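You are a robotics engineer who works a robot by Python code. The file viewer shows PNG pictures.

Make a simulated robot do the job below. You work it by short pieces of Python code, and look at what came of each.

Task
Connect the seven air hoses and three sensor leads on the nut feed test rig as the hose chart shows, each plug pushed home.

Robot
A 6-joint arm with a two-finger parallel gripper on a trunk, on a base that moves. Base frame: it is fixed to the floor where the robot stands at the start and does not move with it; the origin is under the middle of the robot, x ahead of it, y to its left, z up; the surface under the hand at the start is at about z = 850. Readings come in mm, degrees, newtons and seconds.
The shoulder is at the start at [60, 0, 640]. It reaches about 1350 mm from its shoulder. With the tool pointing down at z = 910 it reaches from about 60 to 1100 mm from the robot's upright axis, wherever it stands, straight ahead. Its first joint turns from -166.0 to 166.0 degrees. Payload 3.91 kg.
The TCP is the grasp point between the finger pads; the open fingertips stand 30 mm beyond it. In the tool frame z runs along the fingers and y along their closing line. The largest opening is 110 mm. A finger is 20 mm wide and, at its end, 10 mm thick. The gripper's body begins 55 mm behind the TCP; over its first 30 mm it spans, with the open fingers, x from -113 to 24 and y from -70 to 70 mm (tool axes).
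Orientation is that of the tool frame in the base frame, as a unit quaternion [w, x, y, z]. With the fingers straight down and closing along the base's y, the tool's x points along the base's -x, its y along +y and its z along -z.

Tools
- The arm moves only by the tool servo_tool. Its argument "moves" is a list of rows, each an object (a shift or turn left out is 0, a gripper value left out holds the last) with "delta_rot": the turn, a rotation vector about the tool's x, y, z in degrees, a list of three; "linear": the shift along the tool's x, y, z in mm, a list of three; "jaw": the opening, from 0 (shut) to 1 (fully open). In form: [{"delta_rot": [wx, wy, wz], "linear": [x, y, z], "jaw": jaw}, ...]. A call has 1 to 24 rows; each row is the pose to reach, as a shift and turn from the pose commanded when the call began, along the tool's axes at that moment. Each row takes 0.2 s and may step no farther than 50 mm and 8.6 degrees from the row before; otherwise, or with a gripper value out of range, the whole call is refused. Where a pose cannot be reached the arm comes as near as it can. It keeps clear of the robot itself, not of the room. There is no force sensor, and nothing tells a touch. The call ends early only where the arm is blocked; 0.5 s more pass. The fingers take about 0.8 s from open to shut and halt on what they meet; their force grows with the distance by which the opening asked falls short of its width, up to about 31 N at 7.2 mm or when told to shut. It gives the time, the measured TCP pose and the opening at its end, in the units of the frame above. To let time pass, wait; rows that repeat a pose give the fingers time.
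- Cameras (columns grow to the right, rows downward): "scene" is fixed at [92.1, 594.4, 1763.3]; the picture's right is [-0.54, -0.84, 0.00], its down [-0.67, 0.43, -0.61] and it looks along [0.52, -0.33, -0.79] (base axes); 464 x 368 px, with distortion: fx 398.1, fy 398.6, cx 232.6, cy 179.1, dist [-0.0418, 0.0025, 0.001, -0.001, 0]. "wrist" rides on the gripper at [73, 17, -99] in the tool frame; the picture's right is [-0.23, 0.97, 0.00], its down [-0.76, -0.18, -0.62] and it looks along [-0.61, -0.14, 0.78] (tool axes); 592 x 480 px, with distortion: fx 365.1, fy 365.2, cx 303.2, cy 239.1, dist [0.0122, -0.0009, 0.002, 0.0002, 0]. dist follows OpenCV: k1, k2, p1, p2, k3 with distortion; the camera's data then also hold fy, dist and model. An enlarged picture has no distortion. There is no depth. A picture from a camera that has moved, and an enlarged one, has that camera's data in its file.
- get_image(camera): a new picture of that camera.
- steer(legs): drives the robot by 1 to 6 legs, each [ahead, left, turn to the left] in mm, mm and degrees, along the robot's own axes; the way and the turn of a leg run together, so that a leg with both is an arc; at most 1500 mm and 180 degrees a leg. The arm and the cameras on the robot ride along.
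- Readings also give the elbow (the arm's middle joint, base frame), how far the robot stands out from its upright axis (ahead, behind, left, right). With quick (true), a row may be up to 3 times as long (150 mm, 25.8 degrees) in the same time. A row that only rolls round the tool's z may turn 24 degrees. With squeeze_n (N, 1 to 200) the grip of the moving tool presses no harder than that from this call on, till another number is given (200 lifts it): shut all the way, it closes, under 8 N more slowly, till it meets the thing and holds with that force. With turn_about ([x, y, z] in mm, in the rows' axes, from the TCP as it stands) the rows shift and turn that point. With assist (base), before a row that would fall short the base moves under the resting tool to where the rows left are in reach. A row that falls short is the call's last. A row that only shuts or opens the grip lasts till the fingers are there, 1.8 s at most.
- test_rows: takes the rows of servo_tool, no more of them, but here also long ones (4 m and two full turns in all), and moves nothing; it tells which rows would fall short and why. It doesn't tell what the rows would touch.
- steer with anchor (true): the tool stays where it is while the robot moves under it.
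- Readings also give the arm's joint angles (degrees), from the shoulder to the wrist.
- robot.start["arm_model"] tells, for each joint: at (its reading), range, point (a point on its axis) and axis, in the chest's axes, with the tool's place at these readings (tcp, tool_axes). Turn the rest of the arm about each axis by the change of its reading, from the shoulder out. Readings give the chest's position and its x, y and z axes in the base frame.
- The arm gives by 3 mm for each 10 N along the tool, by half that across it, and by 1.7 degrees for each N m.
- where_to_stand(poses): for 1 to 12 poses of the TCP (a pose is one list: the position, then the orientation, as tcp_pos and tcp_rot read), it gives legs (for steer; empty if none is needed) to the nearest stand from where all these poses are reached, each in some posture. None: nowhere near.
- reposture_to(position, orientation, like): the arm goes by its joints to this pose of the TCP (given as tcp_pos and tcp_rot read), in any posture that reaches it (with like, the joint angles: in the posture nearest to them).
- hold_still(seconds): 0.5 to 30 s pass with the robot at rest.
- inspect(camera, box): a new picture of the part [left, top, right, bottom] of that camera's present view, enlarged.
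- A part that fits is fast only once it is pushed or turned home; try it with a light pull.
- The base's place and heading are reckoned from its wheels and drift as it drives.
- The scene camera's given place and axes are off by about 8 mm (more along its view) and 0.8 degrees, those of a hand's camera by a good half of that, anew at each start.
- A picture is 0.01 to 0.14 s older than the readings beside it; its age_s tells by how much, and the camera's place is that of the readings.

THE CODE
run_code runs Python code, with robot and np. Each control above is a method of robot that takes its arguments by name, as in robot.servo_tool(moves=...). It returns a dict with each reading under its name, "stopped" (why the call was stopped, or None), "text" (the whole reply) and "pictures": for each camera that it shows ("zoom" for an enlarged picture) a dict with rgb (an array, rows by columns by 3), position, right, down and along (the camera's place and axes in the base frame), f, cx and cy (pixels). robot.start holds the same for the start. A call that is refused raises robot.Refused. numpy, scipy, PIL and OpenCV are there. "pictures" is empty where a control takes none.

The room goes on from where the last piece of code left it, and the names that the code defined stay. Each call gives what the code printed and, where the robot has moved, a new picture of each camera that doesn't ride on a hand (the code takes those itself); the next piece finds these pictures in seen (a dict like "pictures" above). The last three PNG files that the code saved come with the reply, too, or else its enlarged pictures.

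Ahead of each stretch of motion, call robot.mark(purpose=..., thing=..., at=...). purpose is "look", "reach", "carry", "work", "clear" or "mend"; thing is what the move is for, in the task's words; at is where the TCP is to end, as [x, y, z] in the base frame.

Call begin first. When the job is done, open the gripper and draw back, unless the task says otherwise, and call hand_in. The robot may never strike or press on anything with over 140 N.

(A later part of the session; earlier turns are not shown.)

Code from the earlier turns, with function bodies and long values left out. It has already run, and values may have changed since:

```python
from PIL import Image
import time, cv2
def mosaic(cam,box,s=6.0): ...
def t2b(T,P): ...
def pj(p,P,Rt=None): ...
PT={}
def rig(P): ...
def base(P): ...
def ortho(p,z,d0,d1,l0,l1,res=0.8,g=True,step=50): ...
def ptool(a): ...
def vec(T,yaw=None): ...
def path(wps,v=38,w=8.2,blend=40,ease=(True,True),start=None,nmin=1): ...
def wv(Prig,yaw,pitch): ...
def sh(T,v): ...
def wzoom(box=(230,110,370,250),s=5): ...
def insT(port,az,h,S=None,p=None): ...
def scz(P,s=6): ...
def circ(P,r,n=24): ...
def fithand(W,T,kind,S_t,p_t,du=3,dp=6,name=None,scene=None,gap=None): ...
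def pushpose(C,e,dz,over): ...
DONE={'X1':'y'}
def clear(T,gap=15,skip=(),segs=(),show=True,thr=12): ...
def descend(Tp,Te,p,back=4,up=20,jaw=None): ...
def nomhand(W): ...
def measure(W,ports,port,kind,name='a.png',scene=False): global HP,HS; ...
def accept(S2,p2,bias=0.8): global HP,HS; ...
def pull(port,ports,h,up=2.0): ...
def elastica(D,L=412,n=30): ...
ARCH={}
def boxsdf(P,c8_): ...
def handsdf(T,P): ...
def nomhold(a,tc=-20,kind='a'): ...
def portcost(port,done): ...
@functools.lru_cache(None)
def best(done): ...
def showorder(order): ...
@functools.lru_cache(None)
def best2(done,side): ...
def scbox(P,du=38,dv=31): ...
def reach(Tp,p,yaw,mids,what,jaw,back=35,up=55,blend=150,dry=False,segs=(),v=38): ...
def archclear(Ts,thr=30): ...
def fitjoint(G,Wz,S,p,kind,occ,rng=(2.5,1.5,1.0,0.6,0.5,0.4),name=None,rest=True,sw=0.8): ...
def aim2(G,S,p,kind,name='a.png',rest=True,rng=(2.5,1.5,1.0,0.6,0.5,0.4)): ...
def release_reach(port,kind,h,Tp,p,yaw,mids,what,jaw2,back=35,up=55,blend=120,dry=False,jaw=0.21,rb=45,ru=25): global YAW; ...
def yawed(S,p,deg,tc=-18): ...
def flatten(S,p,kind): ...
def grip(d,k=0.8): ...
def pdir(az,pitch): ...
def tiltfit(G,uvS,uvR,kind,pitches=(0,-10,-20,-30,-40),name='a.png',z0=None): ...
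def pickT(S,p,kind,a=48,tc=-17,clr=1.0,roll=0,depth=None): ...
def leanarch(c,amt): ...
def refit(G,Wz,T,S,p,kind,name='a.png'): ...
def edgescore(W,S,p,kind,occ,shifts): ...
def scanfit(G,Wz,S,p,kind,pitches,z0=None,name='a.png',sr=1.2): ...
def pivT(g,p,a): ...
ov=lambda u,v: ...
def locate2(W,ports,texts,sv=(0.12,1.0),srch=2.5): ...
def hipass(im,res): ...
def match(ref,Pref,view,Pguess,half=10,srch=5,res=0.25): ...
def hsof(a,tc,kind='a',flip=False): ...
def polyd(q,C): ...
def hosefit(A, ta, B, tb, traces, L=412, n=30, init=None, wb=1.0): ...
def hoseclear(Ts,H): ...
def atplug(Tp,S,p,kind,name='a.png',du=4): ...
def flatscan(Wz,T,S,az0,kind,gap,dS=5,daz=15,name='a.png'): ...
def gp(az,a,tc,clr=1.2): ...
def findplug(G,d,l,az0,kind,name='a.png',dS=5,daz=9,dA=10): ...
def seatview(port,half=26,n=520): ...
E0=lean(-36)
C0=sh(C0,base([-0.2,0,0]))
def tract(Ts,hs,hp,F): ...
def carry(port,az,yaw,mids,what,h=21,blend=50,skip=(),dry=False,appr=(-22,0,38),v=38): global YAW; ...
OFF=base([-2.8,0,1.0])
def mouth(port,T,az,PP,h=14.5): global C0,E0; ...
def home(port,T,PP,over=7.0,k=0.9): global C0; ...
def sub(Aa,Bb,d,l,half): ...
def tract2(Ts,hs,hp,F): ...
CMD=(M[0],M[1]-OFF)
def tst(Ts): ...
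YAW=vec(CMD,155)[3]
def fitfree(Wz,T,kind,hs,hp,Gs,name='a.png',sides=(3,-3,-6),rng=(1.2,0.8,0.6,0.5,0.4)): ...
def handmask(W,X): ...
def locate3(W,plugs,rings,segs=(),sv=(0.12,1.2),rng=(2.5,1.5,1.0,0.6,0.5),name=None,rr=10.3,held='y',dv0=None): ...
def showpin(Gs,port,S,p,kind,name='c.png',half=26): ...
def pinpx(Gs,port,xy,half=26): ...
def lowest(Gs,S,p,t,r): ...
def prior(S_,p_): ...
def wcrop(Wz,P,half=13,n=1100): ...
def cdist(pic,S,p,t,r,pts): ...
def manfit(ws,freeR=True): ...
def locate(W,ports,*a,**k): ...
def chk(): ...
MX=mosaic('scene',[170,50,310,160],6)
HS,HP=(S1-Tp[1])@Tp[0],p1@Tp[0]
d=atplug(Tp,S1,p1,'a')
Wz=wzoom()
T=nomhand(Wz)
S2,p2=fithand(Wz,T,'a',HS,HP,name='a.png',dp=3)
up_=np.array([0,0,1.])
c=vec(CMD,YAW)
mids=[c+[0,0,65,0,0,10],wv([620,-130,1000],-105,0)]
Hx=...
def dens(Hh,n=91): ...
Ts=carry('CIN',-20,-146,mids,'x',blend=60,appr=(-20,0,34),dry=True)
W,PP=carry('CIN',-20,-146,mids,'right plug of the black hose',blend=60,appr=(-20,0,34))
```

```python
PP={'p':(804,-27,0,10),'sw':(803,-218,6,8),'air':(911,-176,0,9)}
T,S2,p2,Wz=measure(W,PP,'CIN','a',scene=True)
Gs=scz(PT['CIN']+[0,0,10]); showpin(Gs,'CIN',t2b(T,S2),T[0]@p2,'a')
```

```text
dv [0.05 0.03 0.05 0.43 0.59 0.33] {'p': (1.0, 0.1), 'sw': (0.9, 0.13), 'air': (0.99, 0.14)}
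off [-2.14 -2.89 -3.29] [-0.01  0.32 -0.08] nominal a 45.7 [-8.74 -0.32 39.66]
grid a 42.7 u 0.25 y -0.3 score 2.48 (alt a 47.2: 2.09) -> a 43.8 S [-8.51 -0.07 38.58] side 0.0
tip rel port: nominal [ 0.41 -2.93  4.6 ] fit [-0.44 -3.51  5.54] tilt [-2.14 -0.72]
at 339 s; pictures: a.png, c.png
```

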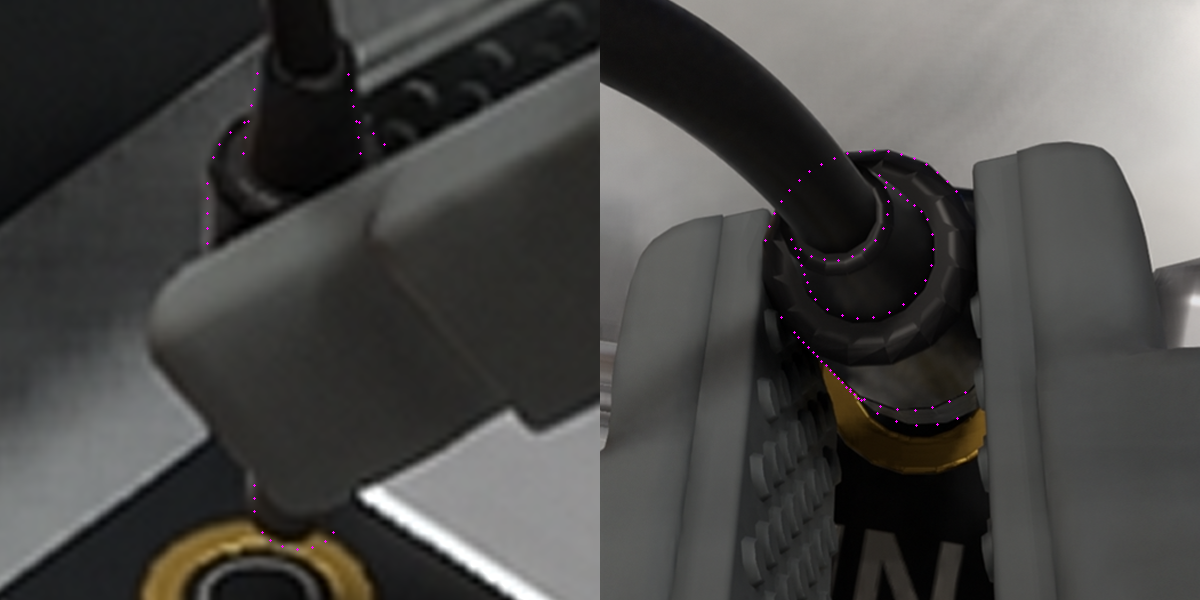

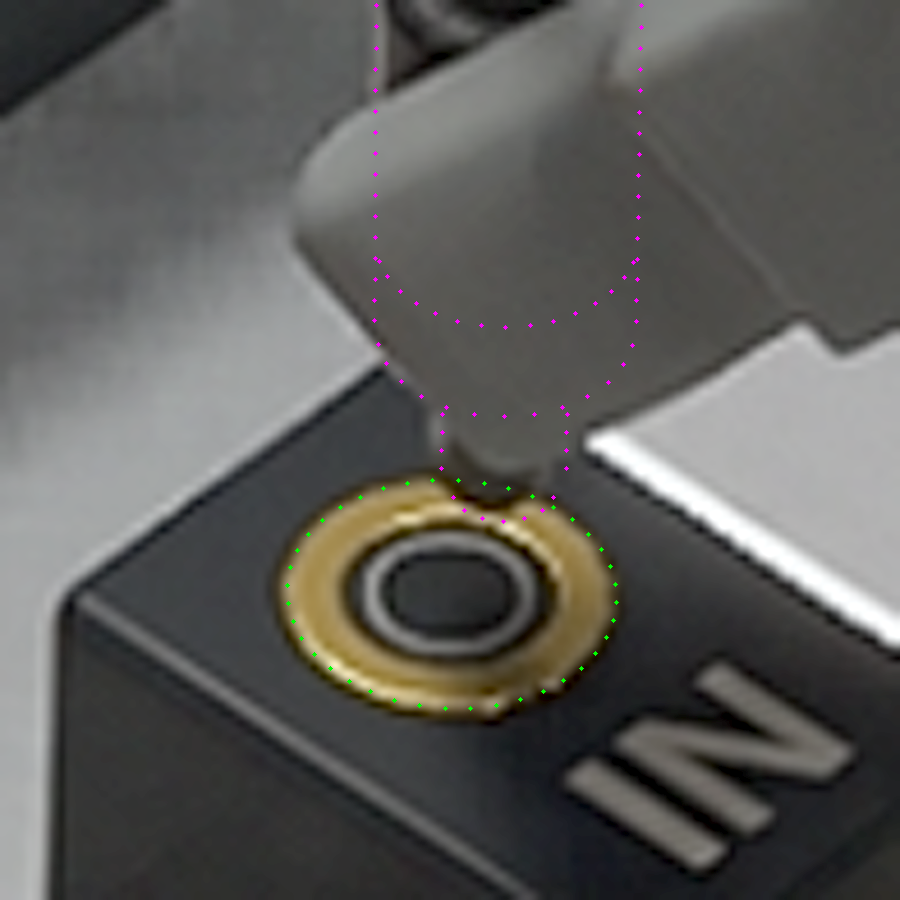

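```python
a_=np.degrees(np.arctan2(p2[2],-p2[0]))+0.9; HP=ptool(a_); HS=S2-25*p2+25*HP
W,T,h=mouth('CIN',T,-20,PP)
Gs=scz(PT['CIN']+[0,0,10]); showpin(Gs,'CIN',t2b(T,HS),T[0]@HP,'a')
```

```text
{('fing', 'clamp'): 3.5}
t 339.7 tcp [ 802.77 -153.58  947.1 ] err [-0.98 -1.93 -1.67] [ 0.2   0.21 -0.24] gap 13.5 q [  3.5   5.1 103.8  42.2  40.  117.4]
dv [0.03 0.03 0.04 0.65 0.2  0.21] {'p': (1.0, 0.1), 'sw': (0.88, 0.12), 'air': (0.99, 0.15)}
  h [-0.74  0.04 14.68] defl [-2.96 -2.9  -3.17] [ 0.09  0.19 -0.12]
tip [-0.71  0.06  2.68]
at 340 s; pictures: scene, w.png, c.png
```

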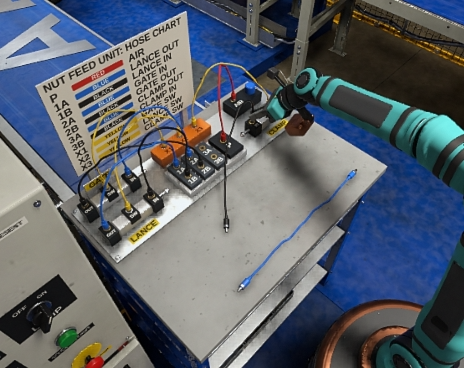

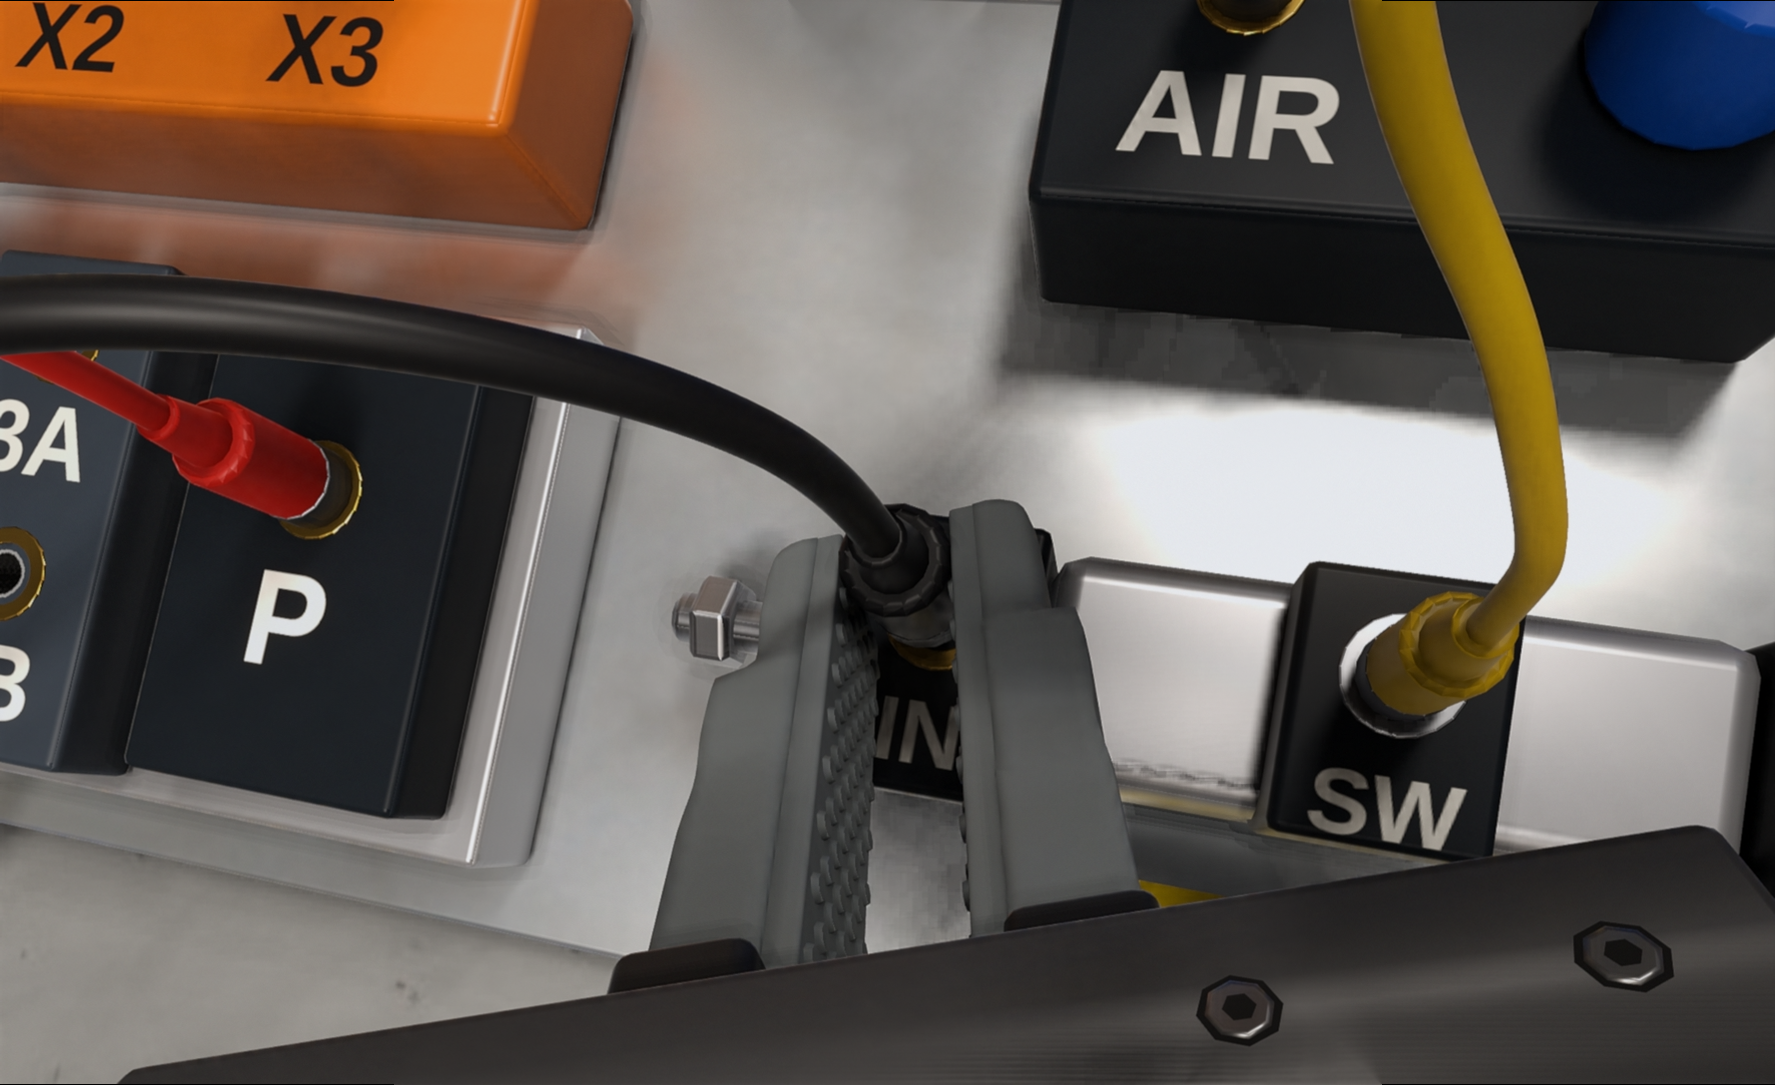

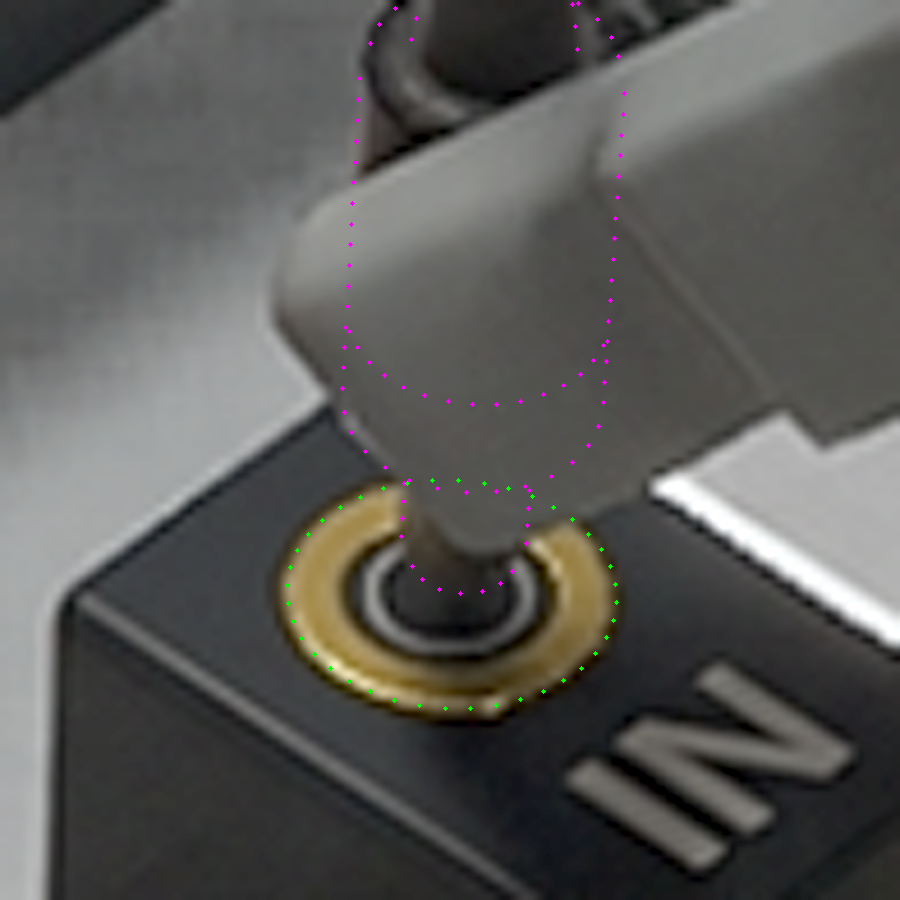

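```python
PP={'p':(804,-27,0,10),'sw':(803,-218,6,8)}
W,T,h=home('CIN',T,PP); chk()
Gs=scz(PT['CIN']+[0,0,10]); showpin(Gs,'CIN',t2b(T,HS),T[0]@HP,'a')
```

```text
t 341.4 tcp [ 801.99 -152.98  928.9 ] err [-4.27 -1.99  1.74] [ 0.25  0.07 -0.14] gap 13.5 q [  3.5   5.7 105.   43.7  38.8 115.4]
dv [-0.07 -0.07  0.04  2.4  -1.29 -0.06] {'p': (1.0, 0.04), 'sw': (0.89, 0.05)}
  h [-0.01  0.08 -0.93] defl [-4.84 -3.51  2.76] [ 0.09 -0.16  0.  ]
at 341 s; pictures: scene, w.png, c.png
```

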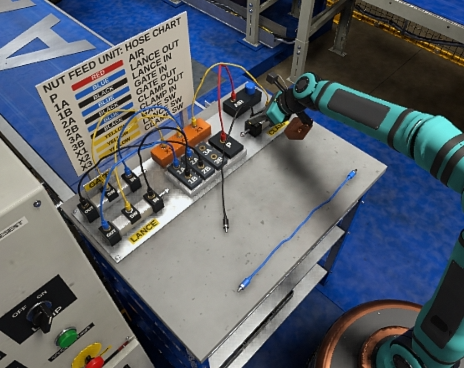

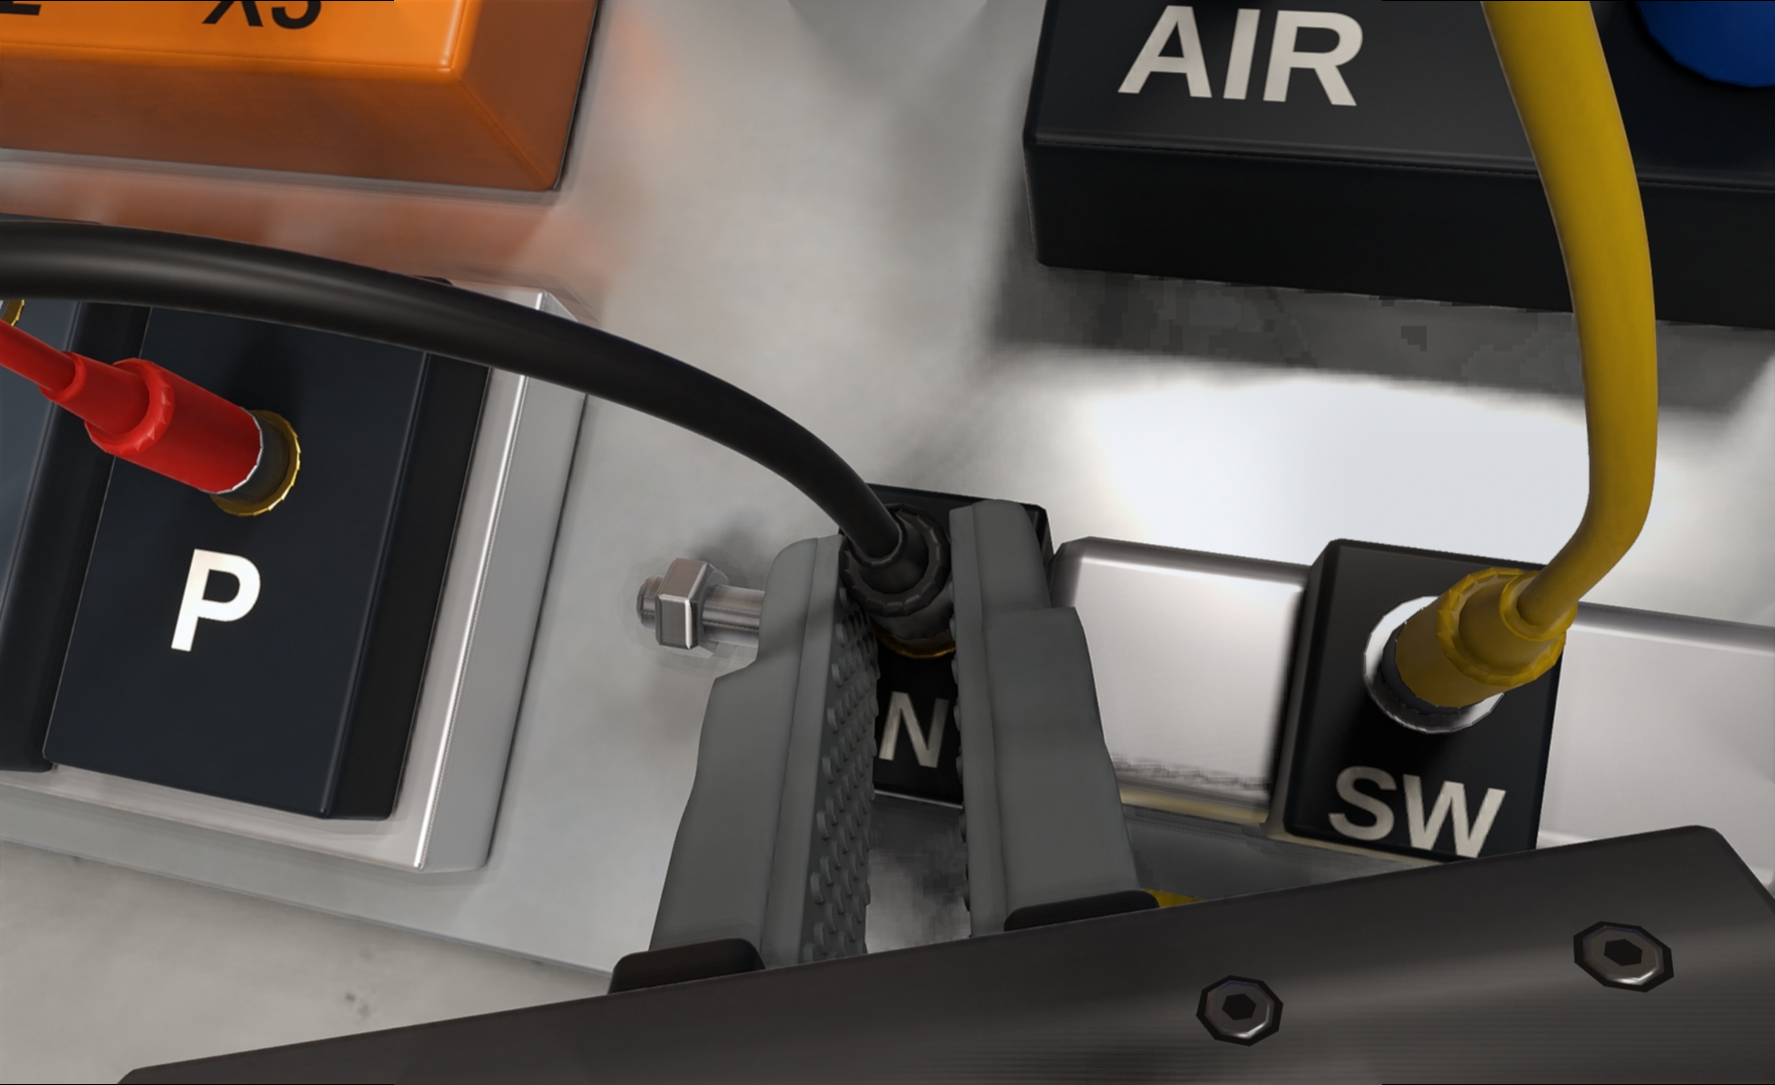

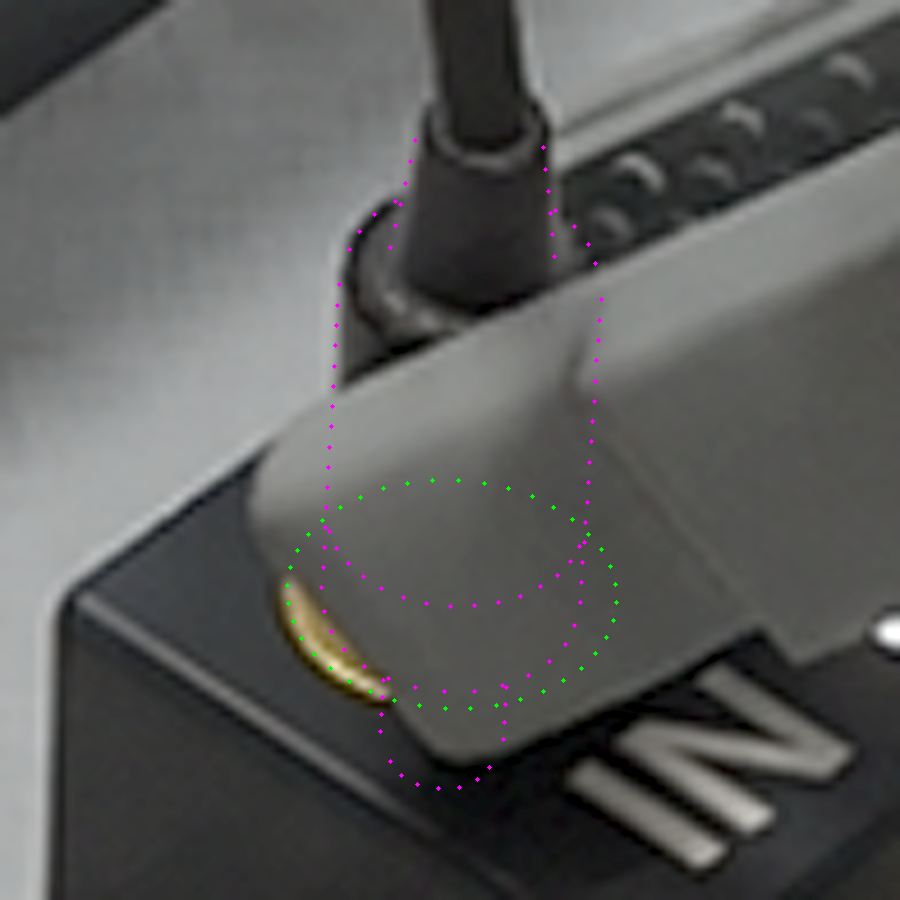

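```python
W,T,h2=pull('CIN',PP,h[2]); chk()
Mo=mosaic('scene',[170,90,400,320],4); o_=ortho(Mo,853,420,860,-330,440,res=0.6); Image.fromarray(o_).save('b.png')
G=scz(base([492,-228,857])); S1,p1=findplug(G,491.3,-235.3,-91,'a',dS=4,dA=5,daz=6)
```

```text
t 342.2 tcp [ 802.5 -153.   929.2] err [-1.48 -1.18 -6.03] [ 0.17  0.79 -0.03] gap 13.5 q [  3.5   5.7 104.6  42.6  39.5 116.3]
dv [-0.01 -0.04 -0.    1.27 -0.14 -0.07] {'p': (1.0, 0.02), 'sw': (0.9, 0.02)}
  h [ 0.06  0.09 -0.93] defl [-2.   -2.66 -5.  ] [-0.    0.68  0.14]
plug (score 1.65) [ 491.31 -235.03  857.05] az -91.1
at 342 s; pictures: scene, w.png, b.png, a.png
```

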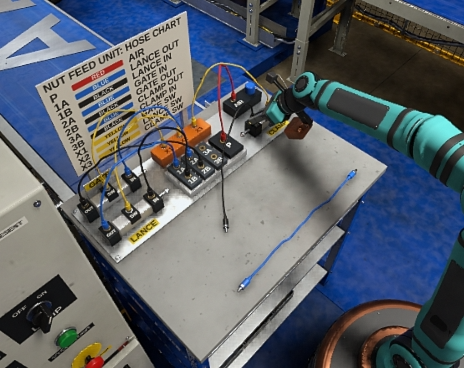

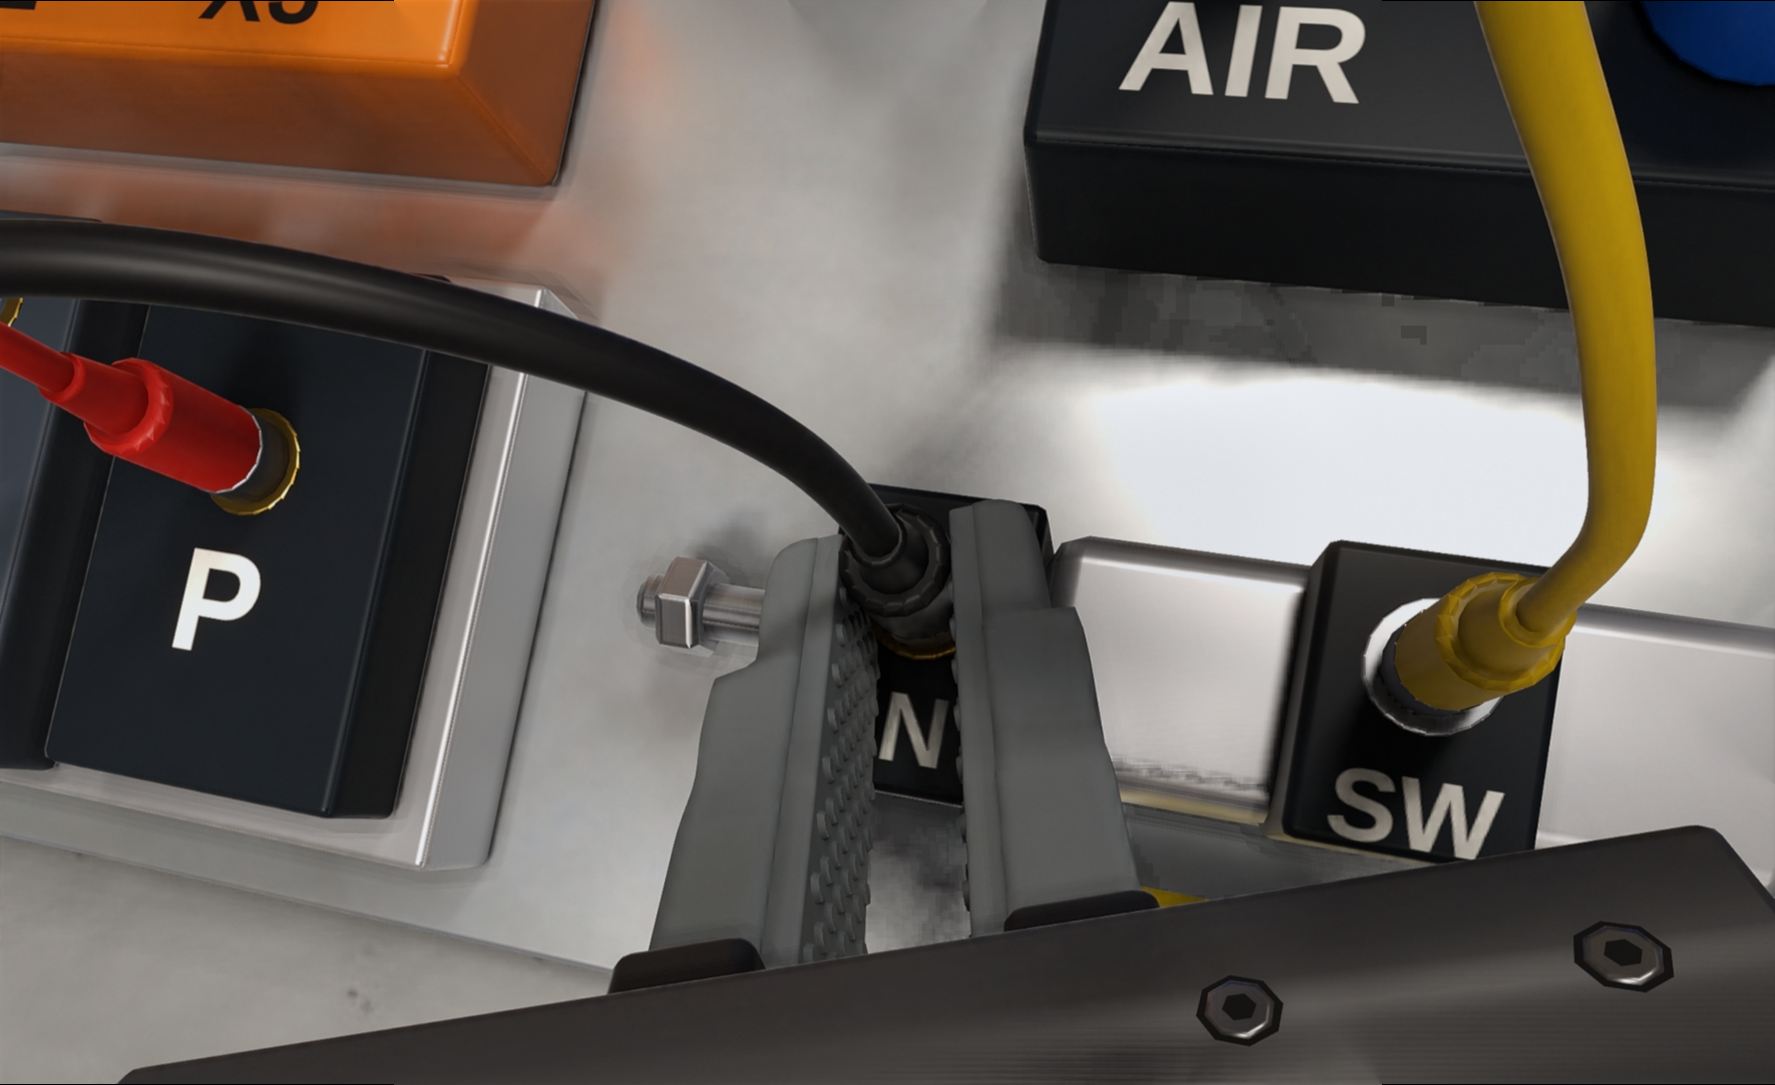

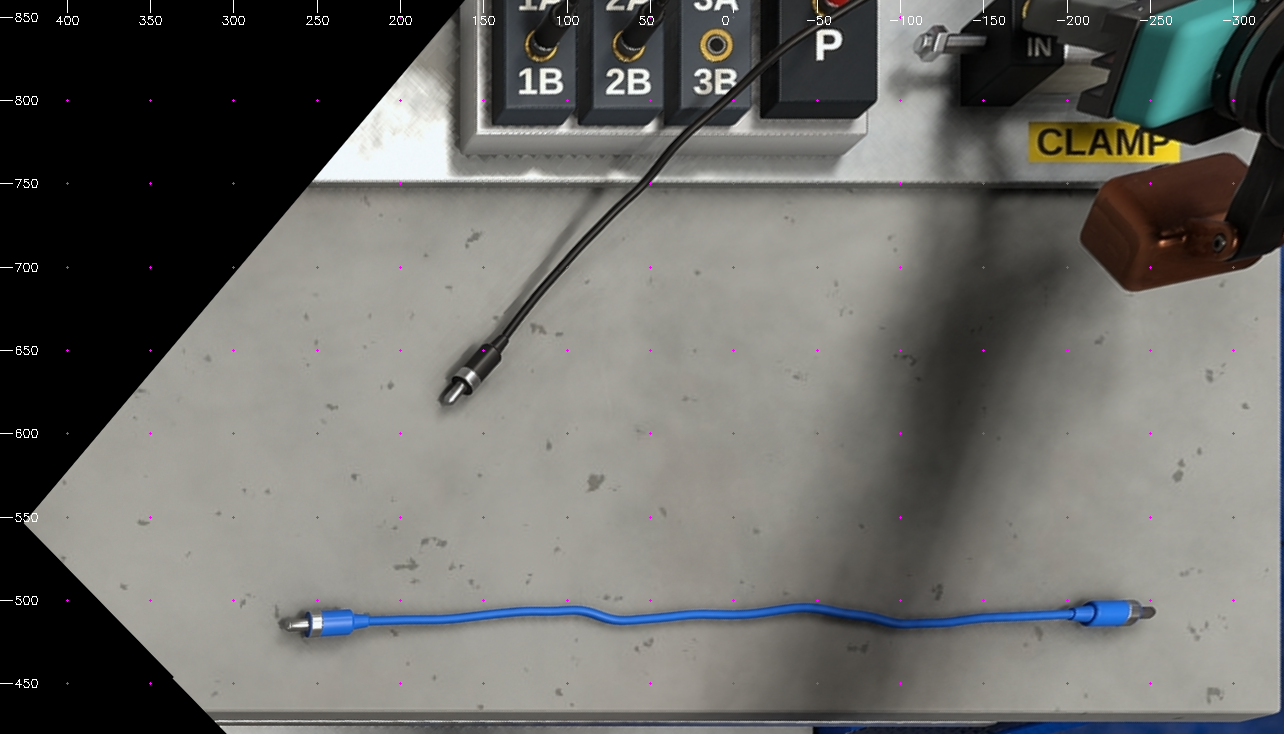

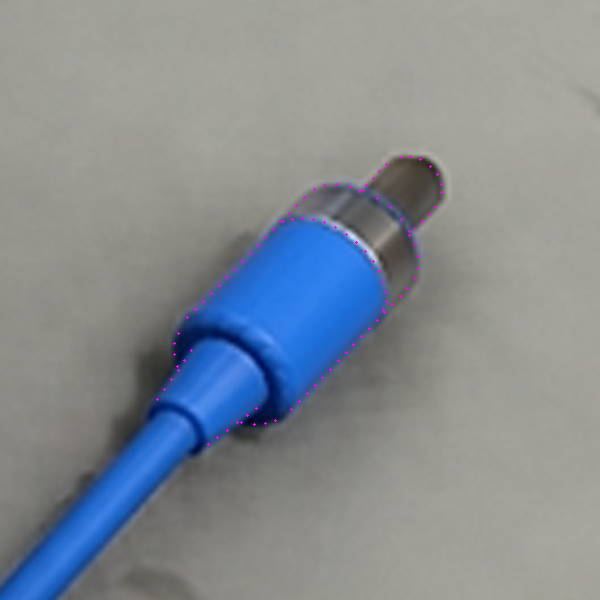

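```python
Tp=pickT(S1,p1,'a',a=46,tc=-20.5); hs,hp=(S1-Tp[1])@Tp[0],p1@Tp[0]
DONE['CIN']='a'
for az in (-20,-30,-40,-50):
    print('COUT',az,end=' '); T_=insT('COUT',az,-1,hs,hp); clear(T_,14,thr=20); archclear([T_],50)
del DONE['CIN']
mids=[wv([640,-190,1000],-112,5)]
release_reach('CIN','a',h2[2],Tp,p1,-75,mids,'right plug of the blue hose',0.21,dry=True,blend=90)
pre=vec(Tp,-75); pre[:3]+=-35*p1+[0,0,55]-OFF
Cz=pushpose(C0,E0,-h2[2],0); b=-Cz[0][:,2]; y0=vec(Cz,YAW); w1=y0.copy(); w1[:3]+=b*45+[0,0,25]
Ts,V=path([w1]+mids+[pre],start=y0,blend=[25]+[90]); print(tst(Ts[:23]+[sh(Tp,-OFF)]))
```

```text
COUT -20 {('fing', 'clamp'): 5.1}
arches {'X3': (49, 0)}
COUT -30 {('fing', 'clamp'): 5.1}
arches {}
COUT -40 {('fing', 'clamp'): 5.1}
arches {}
COUT -50 {('fing', 'clamp'): 5.1}
arches {}
17 rows {} joint margin [151.  70.  22. 116.  33.  53.] min|J5| 40.0 max step [3. 2. 4. 7. 8. 3.]
arches {}
[[ 796. -155.  950. -146.    0.   45.]
 [ 732. -171.  993. -136.    0.   33.]
 [ 670. -183.  997. -120.    0.   14.]
 [ 610. -185.  986. -105.    0.   -5.]
 [ 553. -175.  960.  -90.    0.  -25.]
 [ 500. -166.  936.  -77.    0.  -43.]]
every row is in reach
at 342 s; pictures: scene
```

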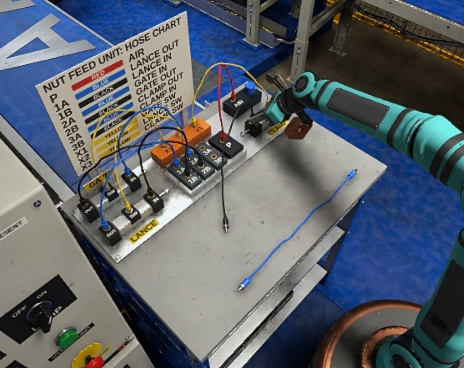

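```python
release_reach('CIN','a',h2[2],Tp,p1,-75,mids,'right plug of the blue hose',0.21,blend=90); chk()
Te,S1,p1,Wz=aim2(G,S1,p1,'a',rest=True)
Image.fromarray(np.hstack([seatview(k) for k in ('CIN','AIR','P')])).save('b.png')
```

```text
17 rows {} joint margin [151.  70.  22. 116.  33.  53.] min|J5| 40.0 max step [3. 2. 4. 7. 8. 3.]
arches {}
t 347.4 tcp [ 493.11 -165.56  931.1 ] err [ 0.37 -0.64 -1.68] [ 0.    0.31 -0.08] gap 23.3 q [-13.3 -13.9 124.7 -48.2  74.7 104. ]
plug [ 490.98 -234.04  858.37] az -90.8 pitch 3.0 cam shift [ 1.16 -0.38  0.07] off [-0.47 -0.86  0.24]
at 347 s; pictures: scene, w.png, a.png, b.png
```

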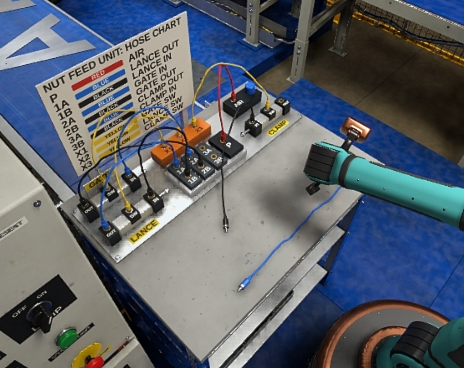

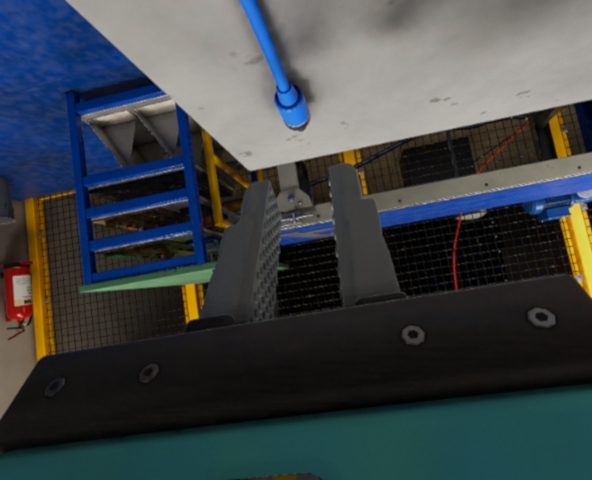

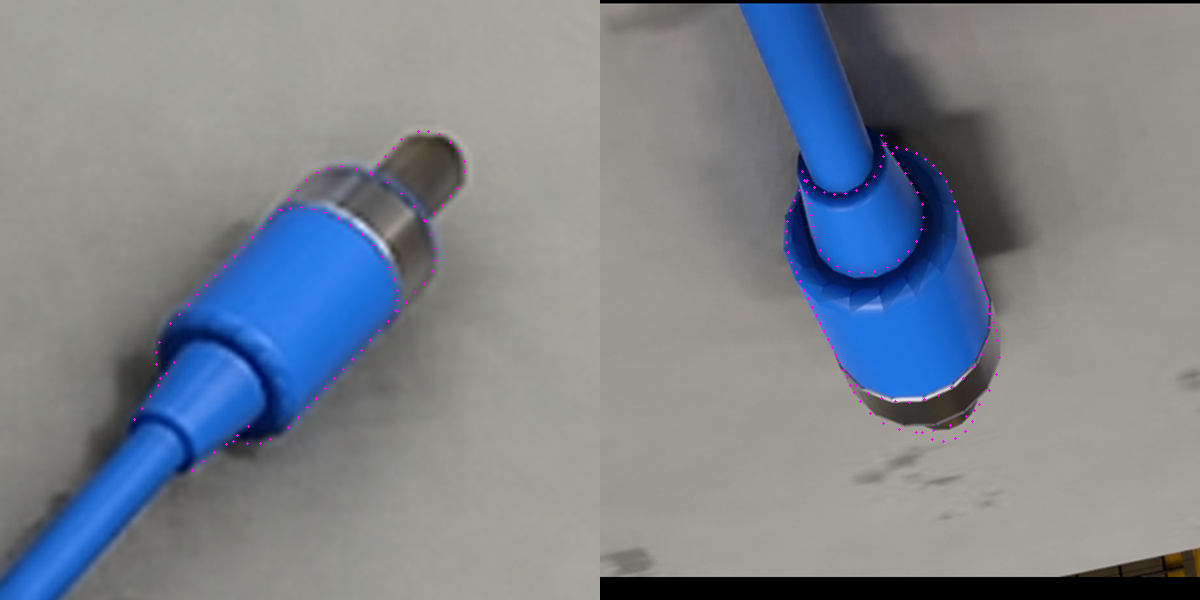

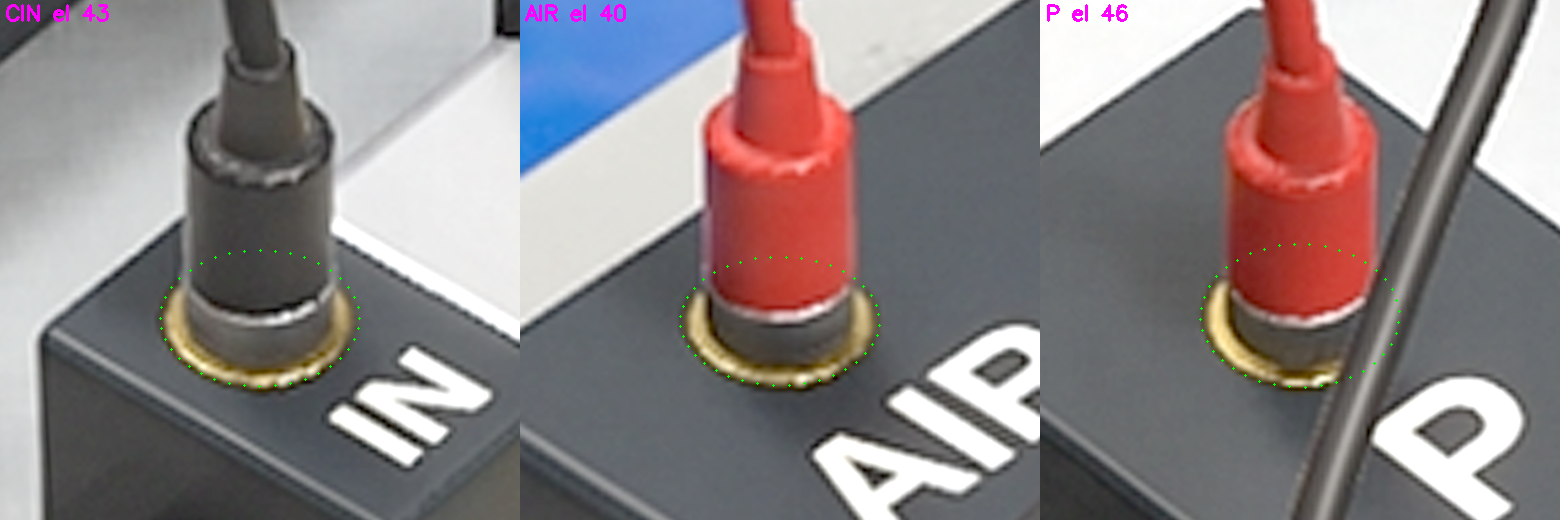

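```python
S1,p1=findplug(G,491.3,-235.3,-91,'a',dS=4,dA=5,daz=6,name=None)
Te=(Te[0],Te[1]+[0,0,-0.5])
Tp=pickT(S1,p1,'a',a=46,tc=-20.5); HS,HP=(S1-Tp[1])@Tp[0],p1@Tp[0]
descend(Tp,Te,p1,back=4); chk()
d=atplug(Tp,S1,p1,'a')
```

```text
plug (score 1.65) [ 491.31 -235.03  857.05] az -91.1
t 348.7 tcp [ 489.03 -198.85  878.  ] err [-2.07  0.2  -1.04] [-0.15  0.35 -0.15] gap 23.3 q [ -8.9 -12.2 129.3 -51.   67.5 106.8]
score 2.75 plug is off by (side, up) 1.39 -1.09 dir [-0.87  0.7  -0.86]
at 349 s; pictures: scene, a.png
```

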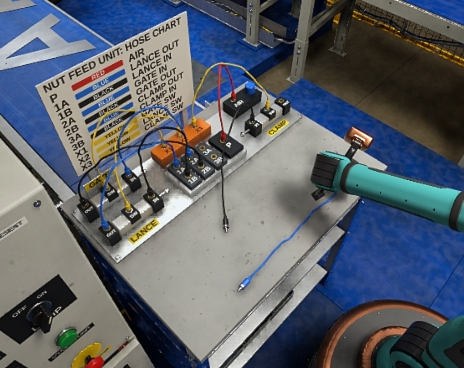

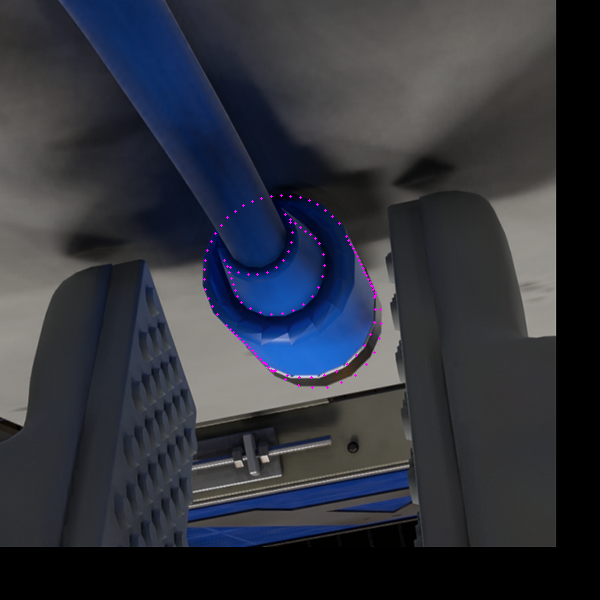

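```python
grip(d)
Wz=wzoom(); T=nomhand(Wz); S2,p2=fithand(Wz,T,'a',HS,HP,name='a.png',dp=3); accept(S2,p2,0.5)
c=vec(CMD,YAW)
mids=[c+[0,0,65,0,0,10],wv([610,-260,995],-98,0)]
Ts=carry('COUT',-40,-126,mids,'x',blend=60,appr=(-20,0,34),dry=True); tract2(Ts,HS,HP,[486,255]); print(tst(Ts[:24]))
```

```text
t 349.4 tcp [ 489.3 -198.6  877.9] err [-2.91  0.38 -0.27] [-0.21  0.43 -0.19] gap 13.9 q [ -9.  -12.1 129.3 -51.1  67.6 106.9]
grid a 43.0 u -0.75 y -0.3 score 2.57 (alt a 46.0: 2.37) -> a 43.6 S [-9.72 -0.13 38.94] side -0.0
17 rows {} joint margin [146.  71.  20. 116.  33.  69.] min|J5| 66.0 max step [3. 3. 6. 8. 4. 8.]
arches {}
[[ 492. -199.  897.  -75.    0.  -43.]
 [ 515. -211.  953.  -80.    0.  -29.]
 [ 560. -234.  973.  -88.    0.  -15.]
 [ 606. -256.  990.  -97.    0.   -2.]
 [ 661. -275.  992. -106.    0.   12.]
 [ 719. -293.  990. -115.    0.   25.]
 [ 777. -310.  986. -124.    0.   39.]
 [ 809. -303.  966. -126.    0.   46.]]
{('fing', 'clamp'): 4.5}
arches {}
[[486, 245], [486, 241], [487, 228], [488, 213], [491, 197], [494, 179], [499, 161], [504, 141], [512, 121], [522, 99], [535, 74], [550, 49], [569, 22], [581, 6], [581, 6], [581, 6], [581, 6]] 50
every row is in reach
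at 349 s; pictures: scene, a.png
```

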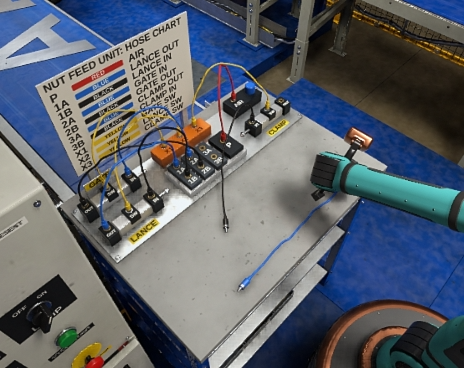

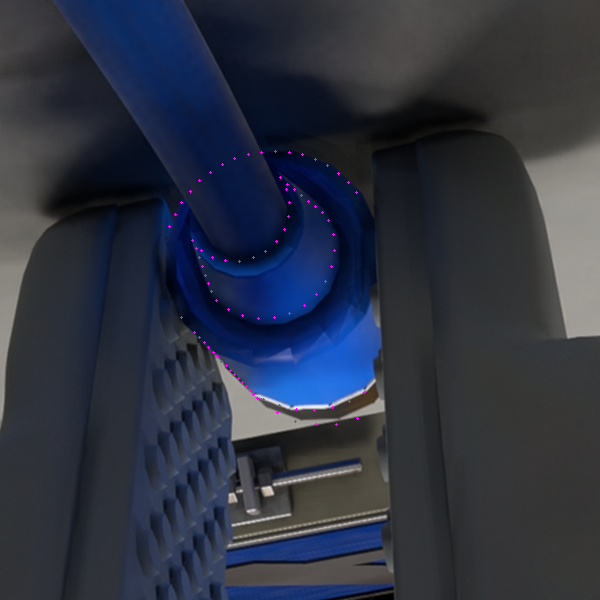

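```python
accept(S2,p2,1.2)
W,PP=carry('COUT',-40,-126,mids,'right plug of the blue hose',blend=60,appr=(-20,0,34)); chk()
```

```text
17 rows {} joint margin [146.  71.  20. 117.  33.  69.] min|J5| 66.0 max step [3. 3. 5. 8. 4. 8.]
arches {}
t 353.8 tcp [ 808.06 -302.67  950.1 ] err [-0.92 -0.32 -2.04] [ 0.04  0.25 -0.24] gap 13.2 q [17.1 15.2 90.3 47.2 65.5 92.2]
{}
at 354 s; pictures: scene, b.png
```

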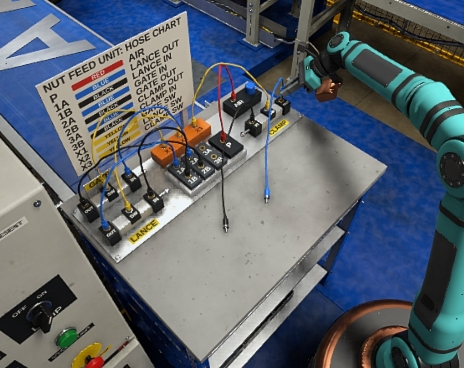

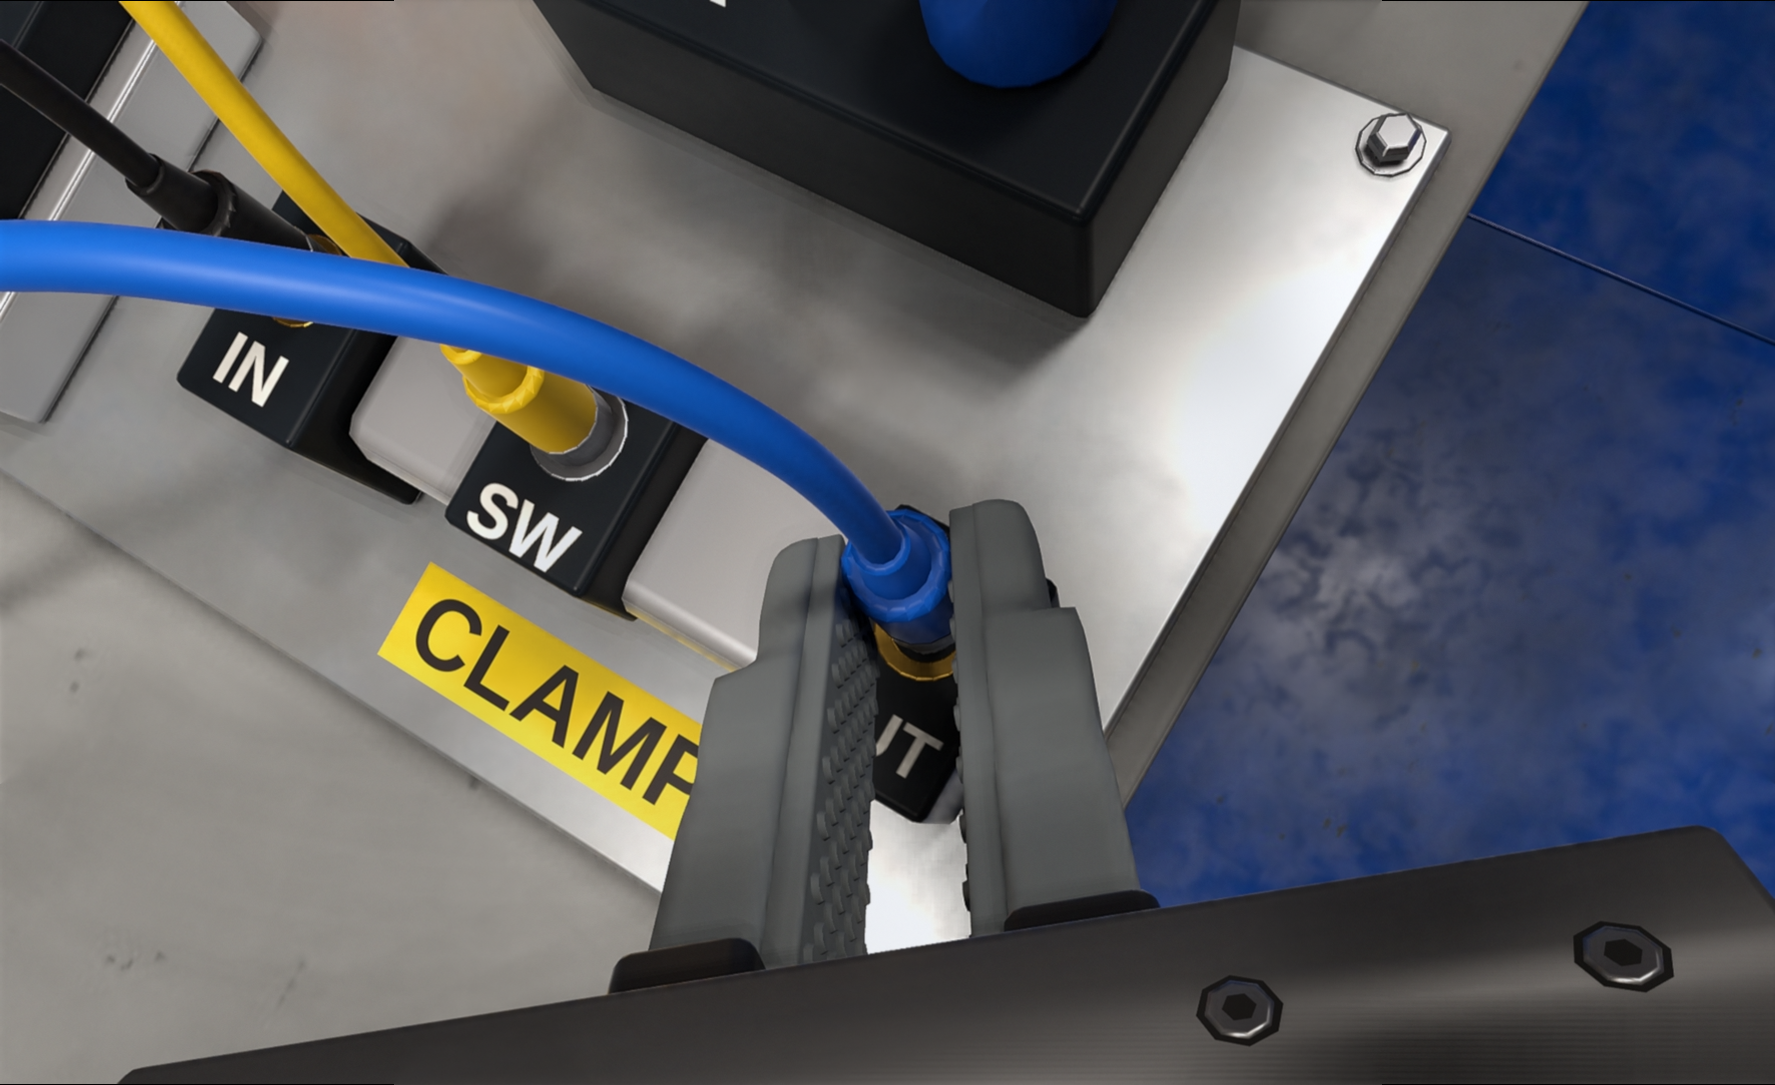

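```python
PP={'in':(802,-147,0,7),'sw':(803,-218,6,8)}
T,S2,p2,Wz=measure(W,PP,'COUT','a',scene=True)
Gs=scz(PT['COUT']+[0,0,10]); showpin(Gs,'COUT',t2b(T,S2),T[0]@p2,'a')
Wc=mosaic('wrist',[265,160,345,235],6); Wc['dv']=W['dv']; I,M=wcrop(Wc,t2b(T,HS-15*HP),half=15,n=900)
for r in (10,6.3):
    for u in pj(Wc,circ(PT['COUT'],r,60)): cv2.circle(I,tuple(int(x) for x in M@np.r_[u,1]),2,(0,255,0),-1)
Image.fromarray(I).save('b.png')
```

```text
dv [-0.   -0.04 -0.01  1.05  0.06 -0.11] {'in': (0.99, 0.03), 'sw': (0.94, 0.07)}
off [-1.96 -2.69 -2.15] [-0.15  0.08 -0.14] nominal a 44.8 [-9.72 -0.13 38.94]
grid a 44.8 u 0.40 y 0.0 score 2.35 (alt a 41.8: 2.13) -> a 44.9 S [-9.25 -0.04 39.12] side -0.1
tip rel port: nominal [ 0.81 -2.85  5.79] fit [ 1.22 -2.6   6.  ] tilt [-0.07 -0.01]
at 354 s; pictures: a.png, c.png, b.png
```

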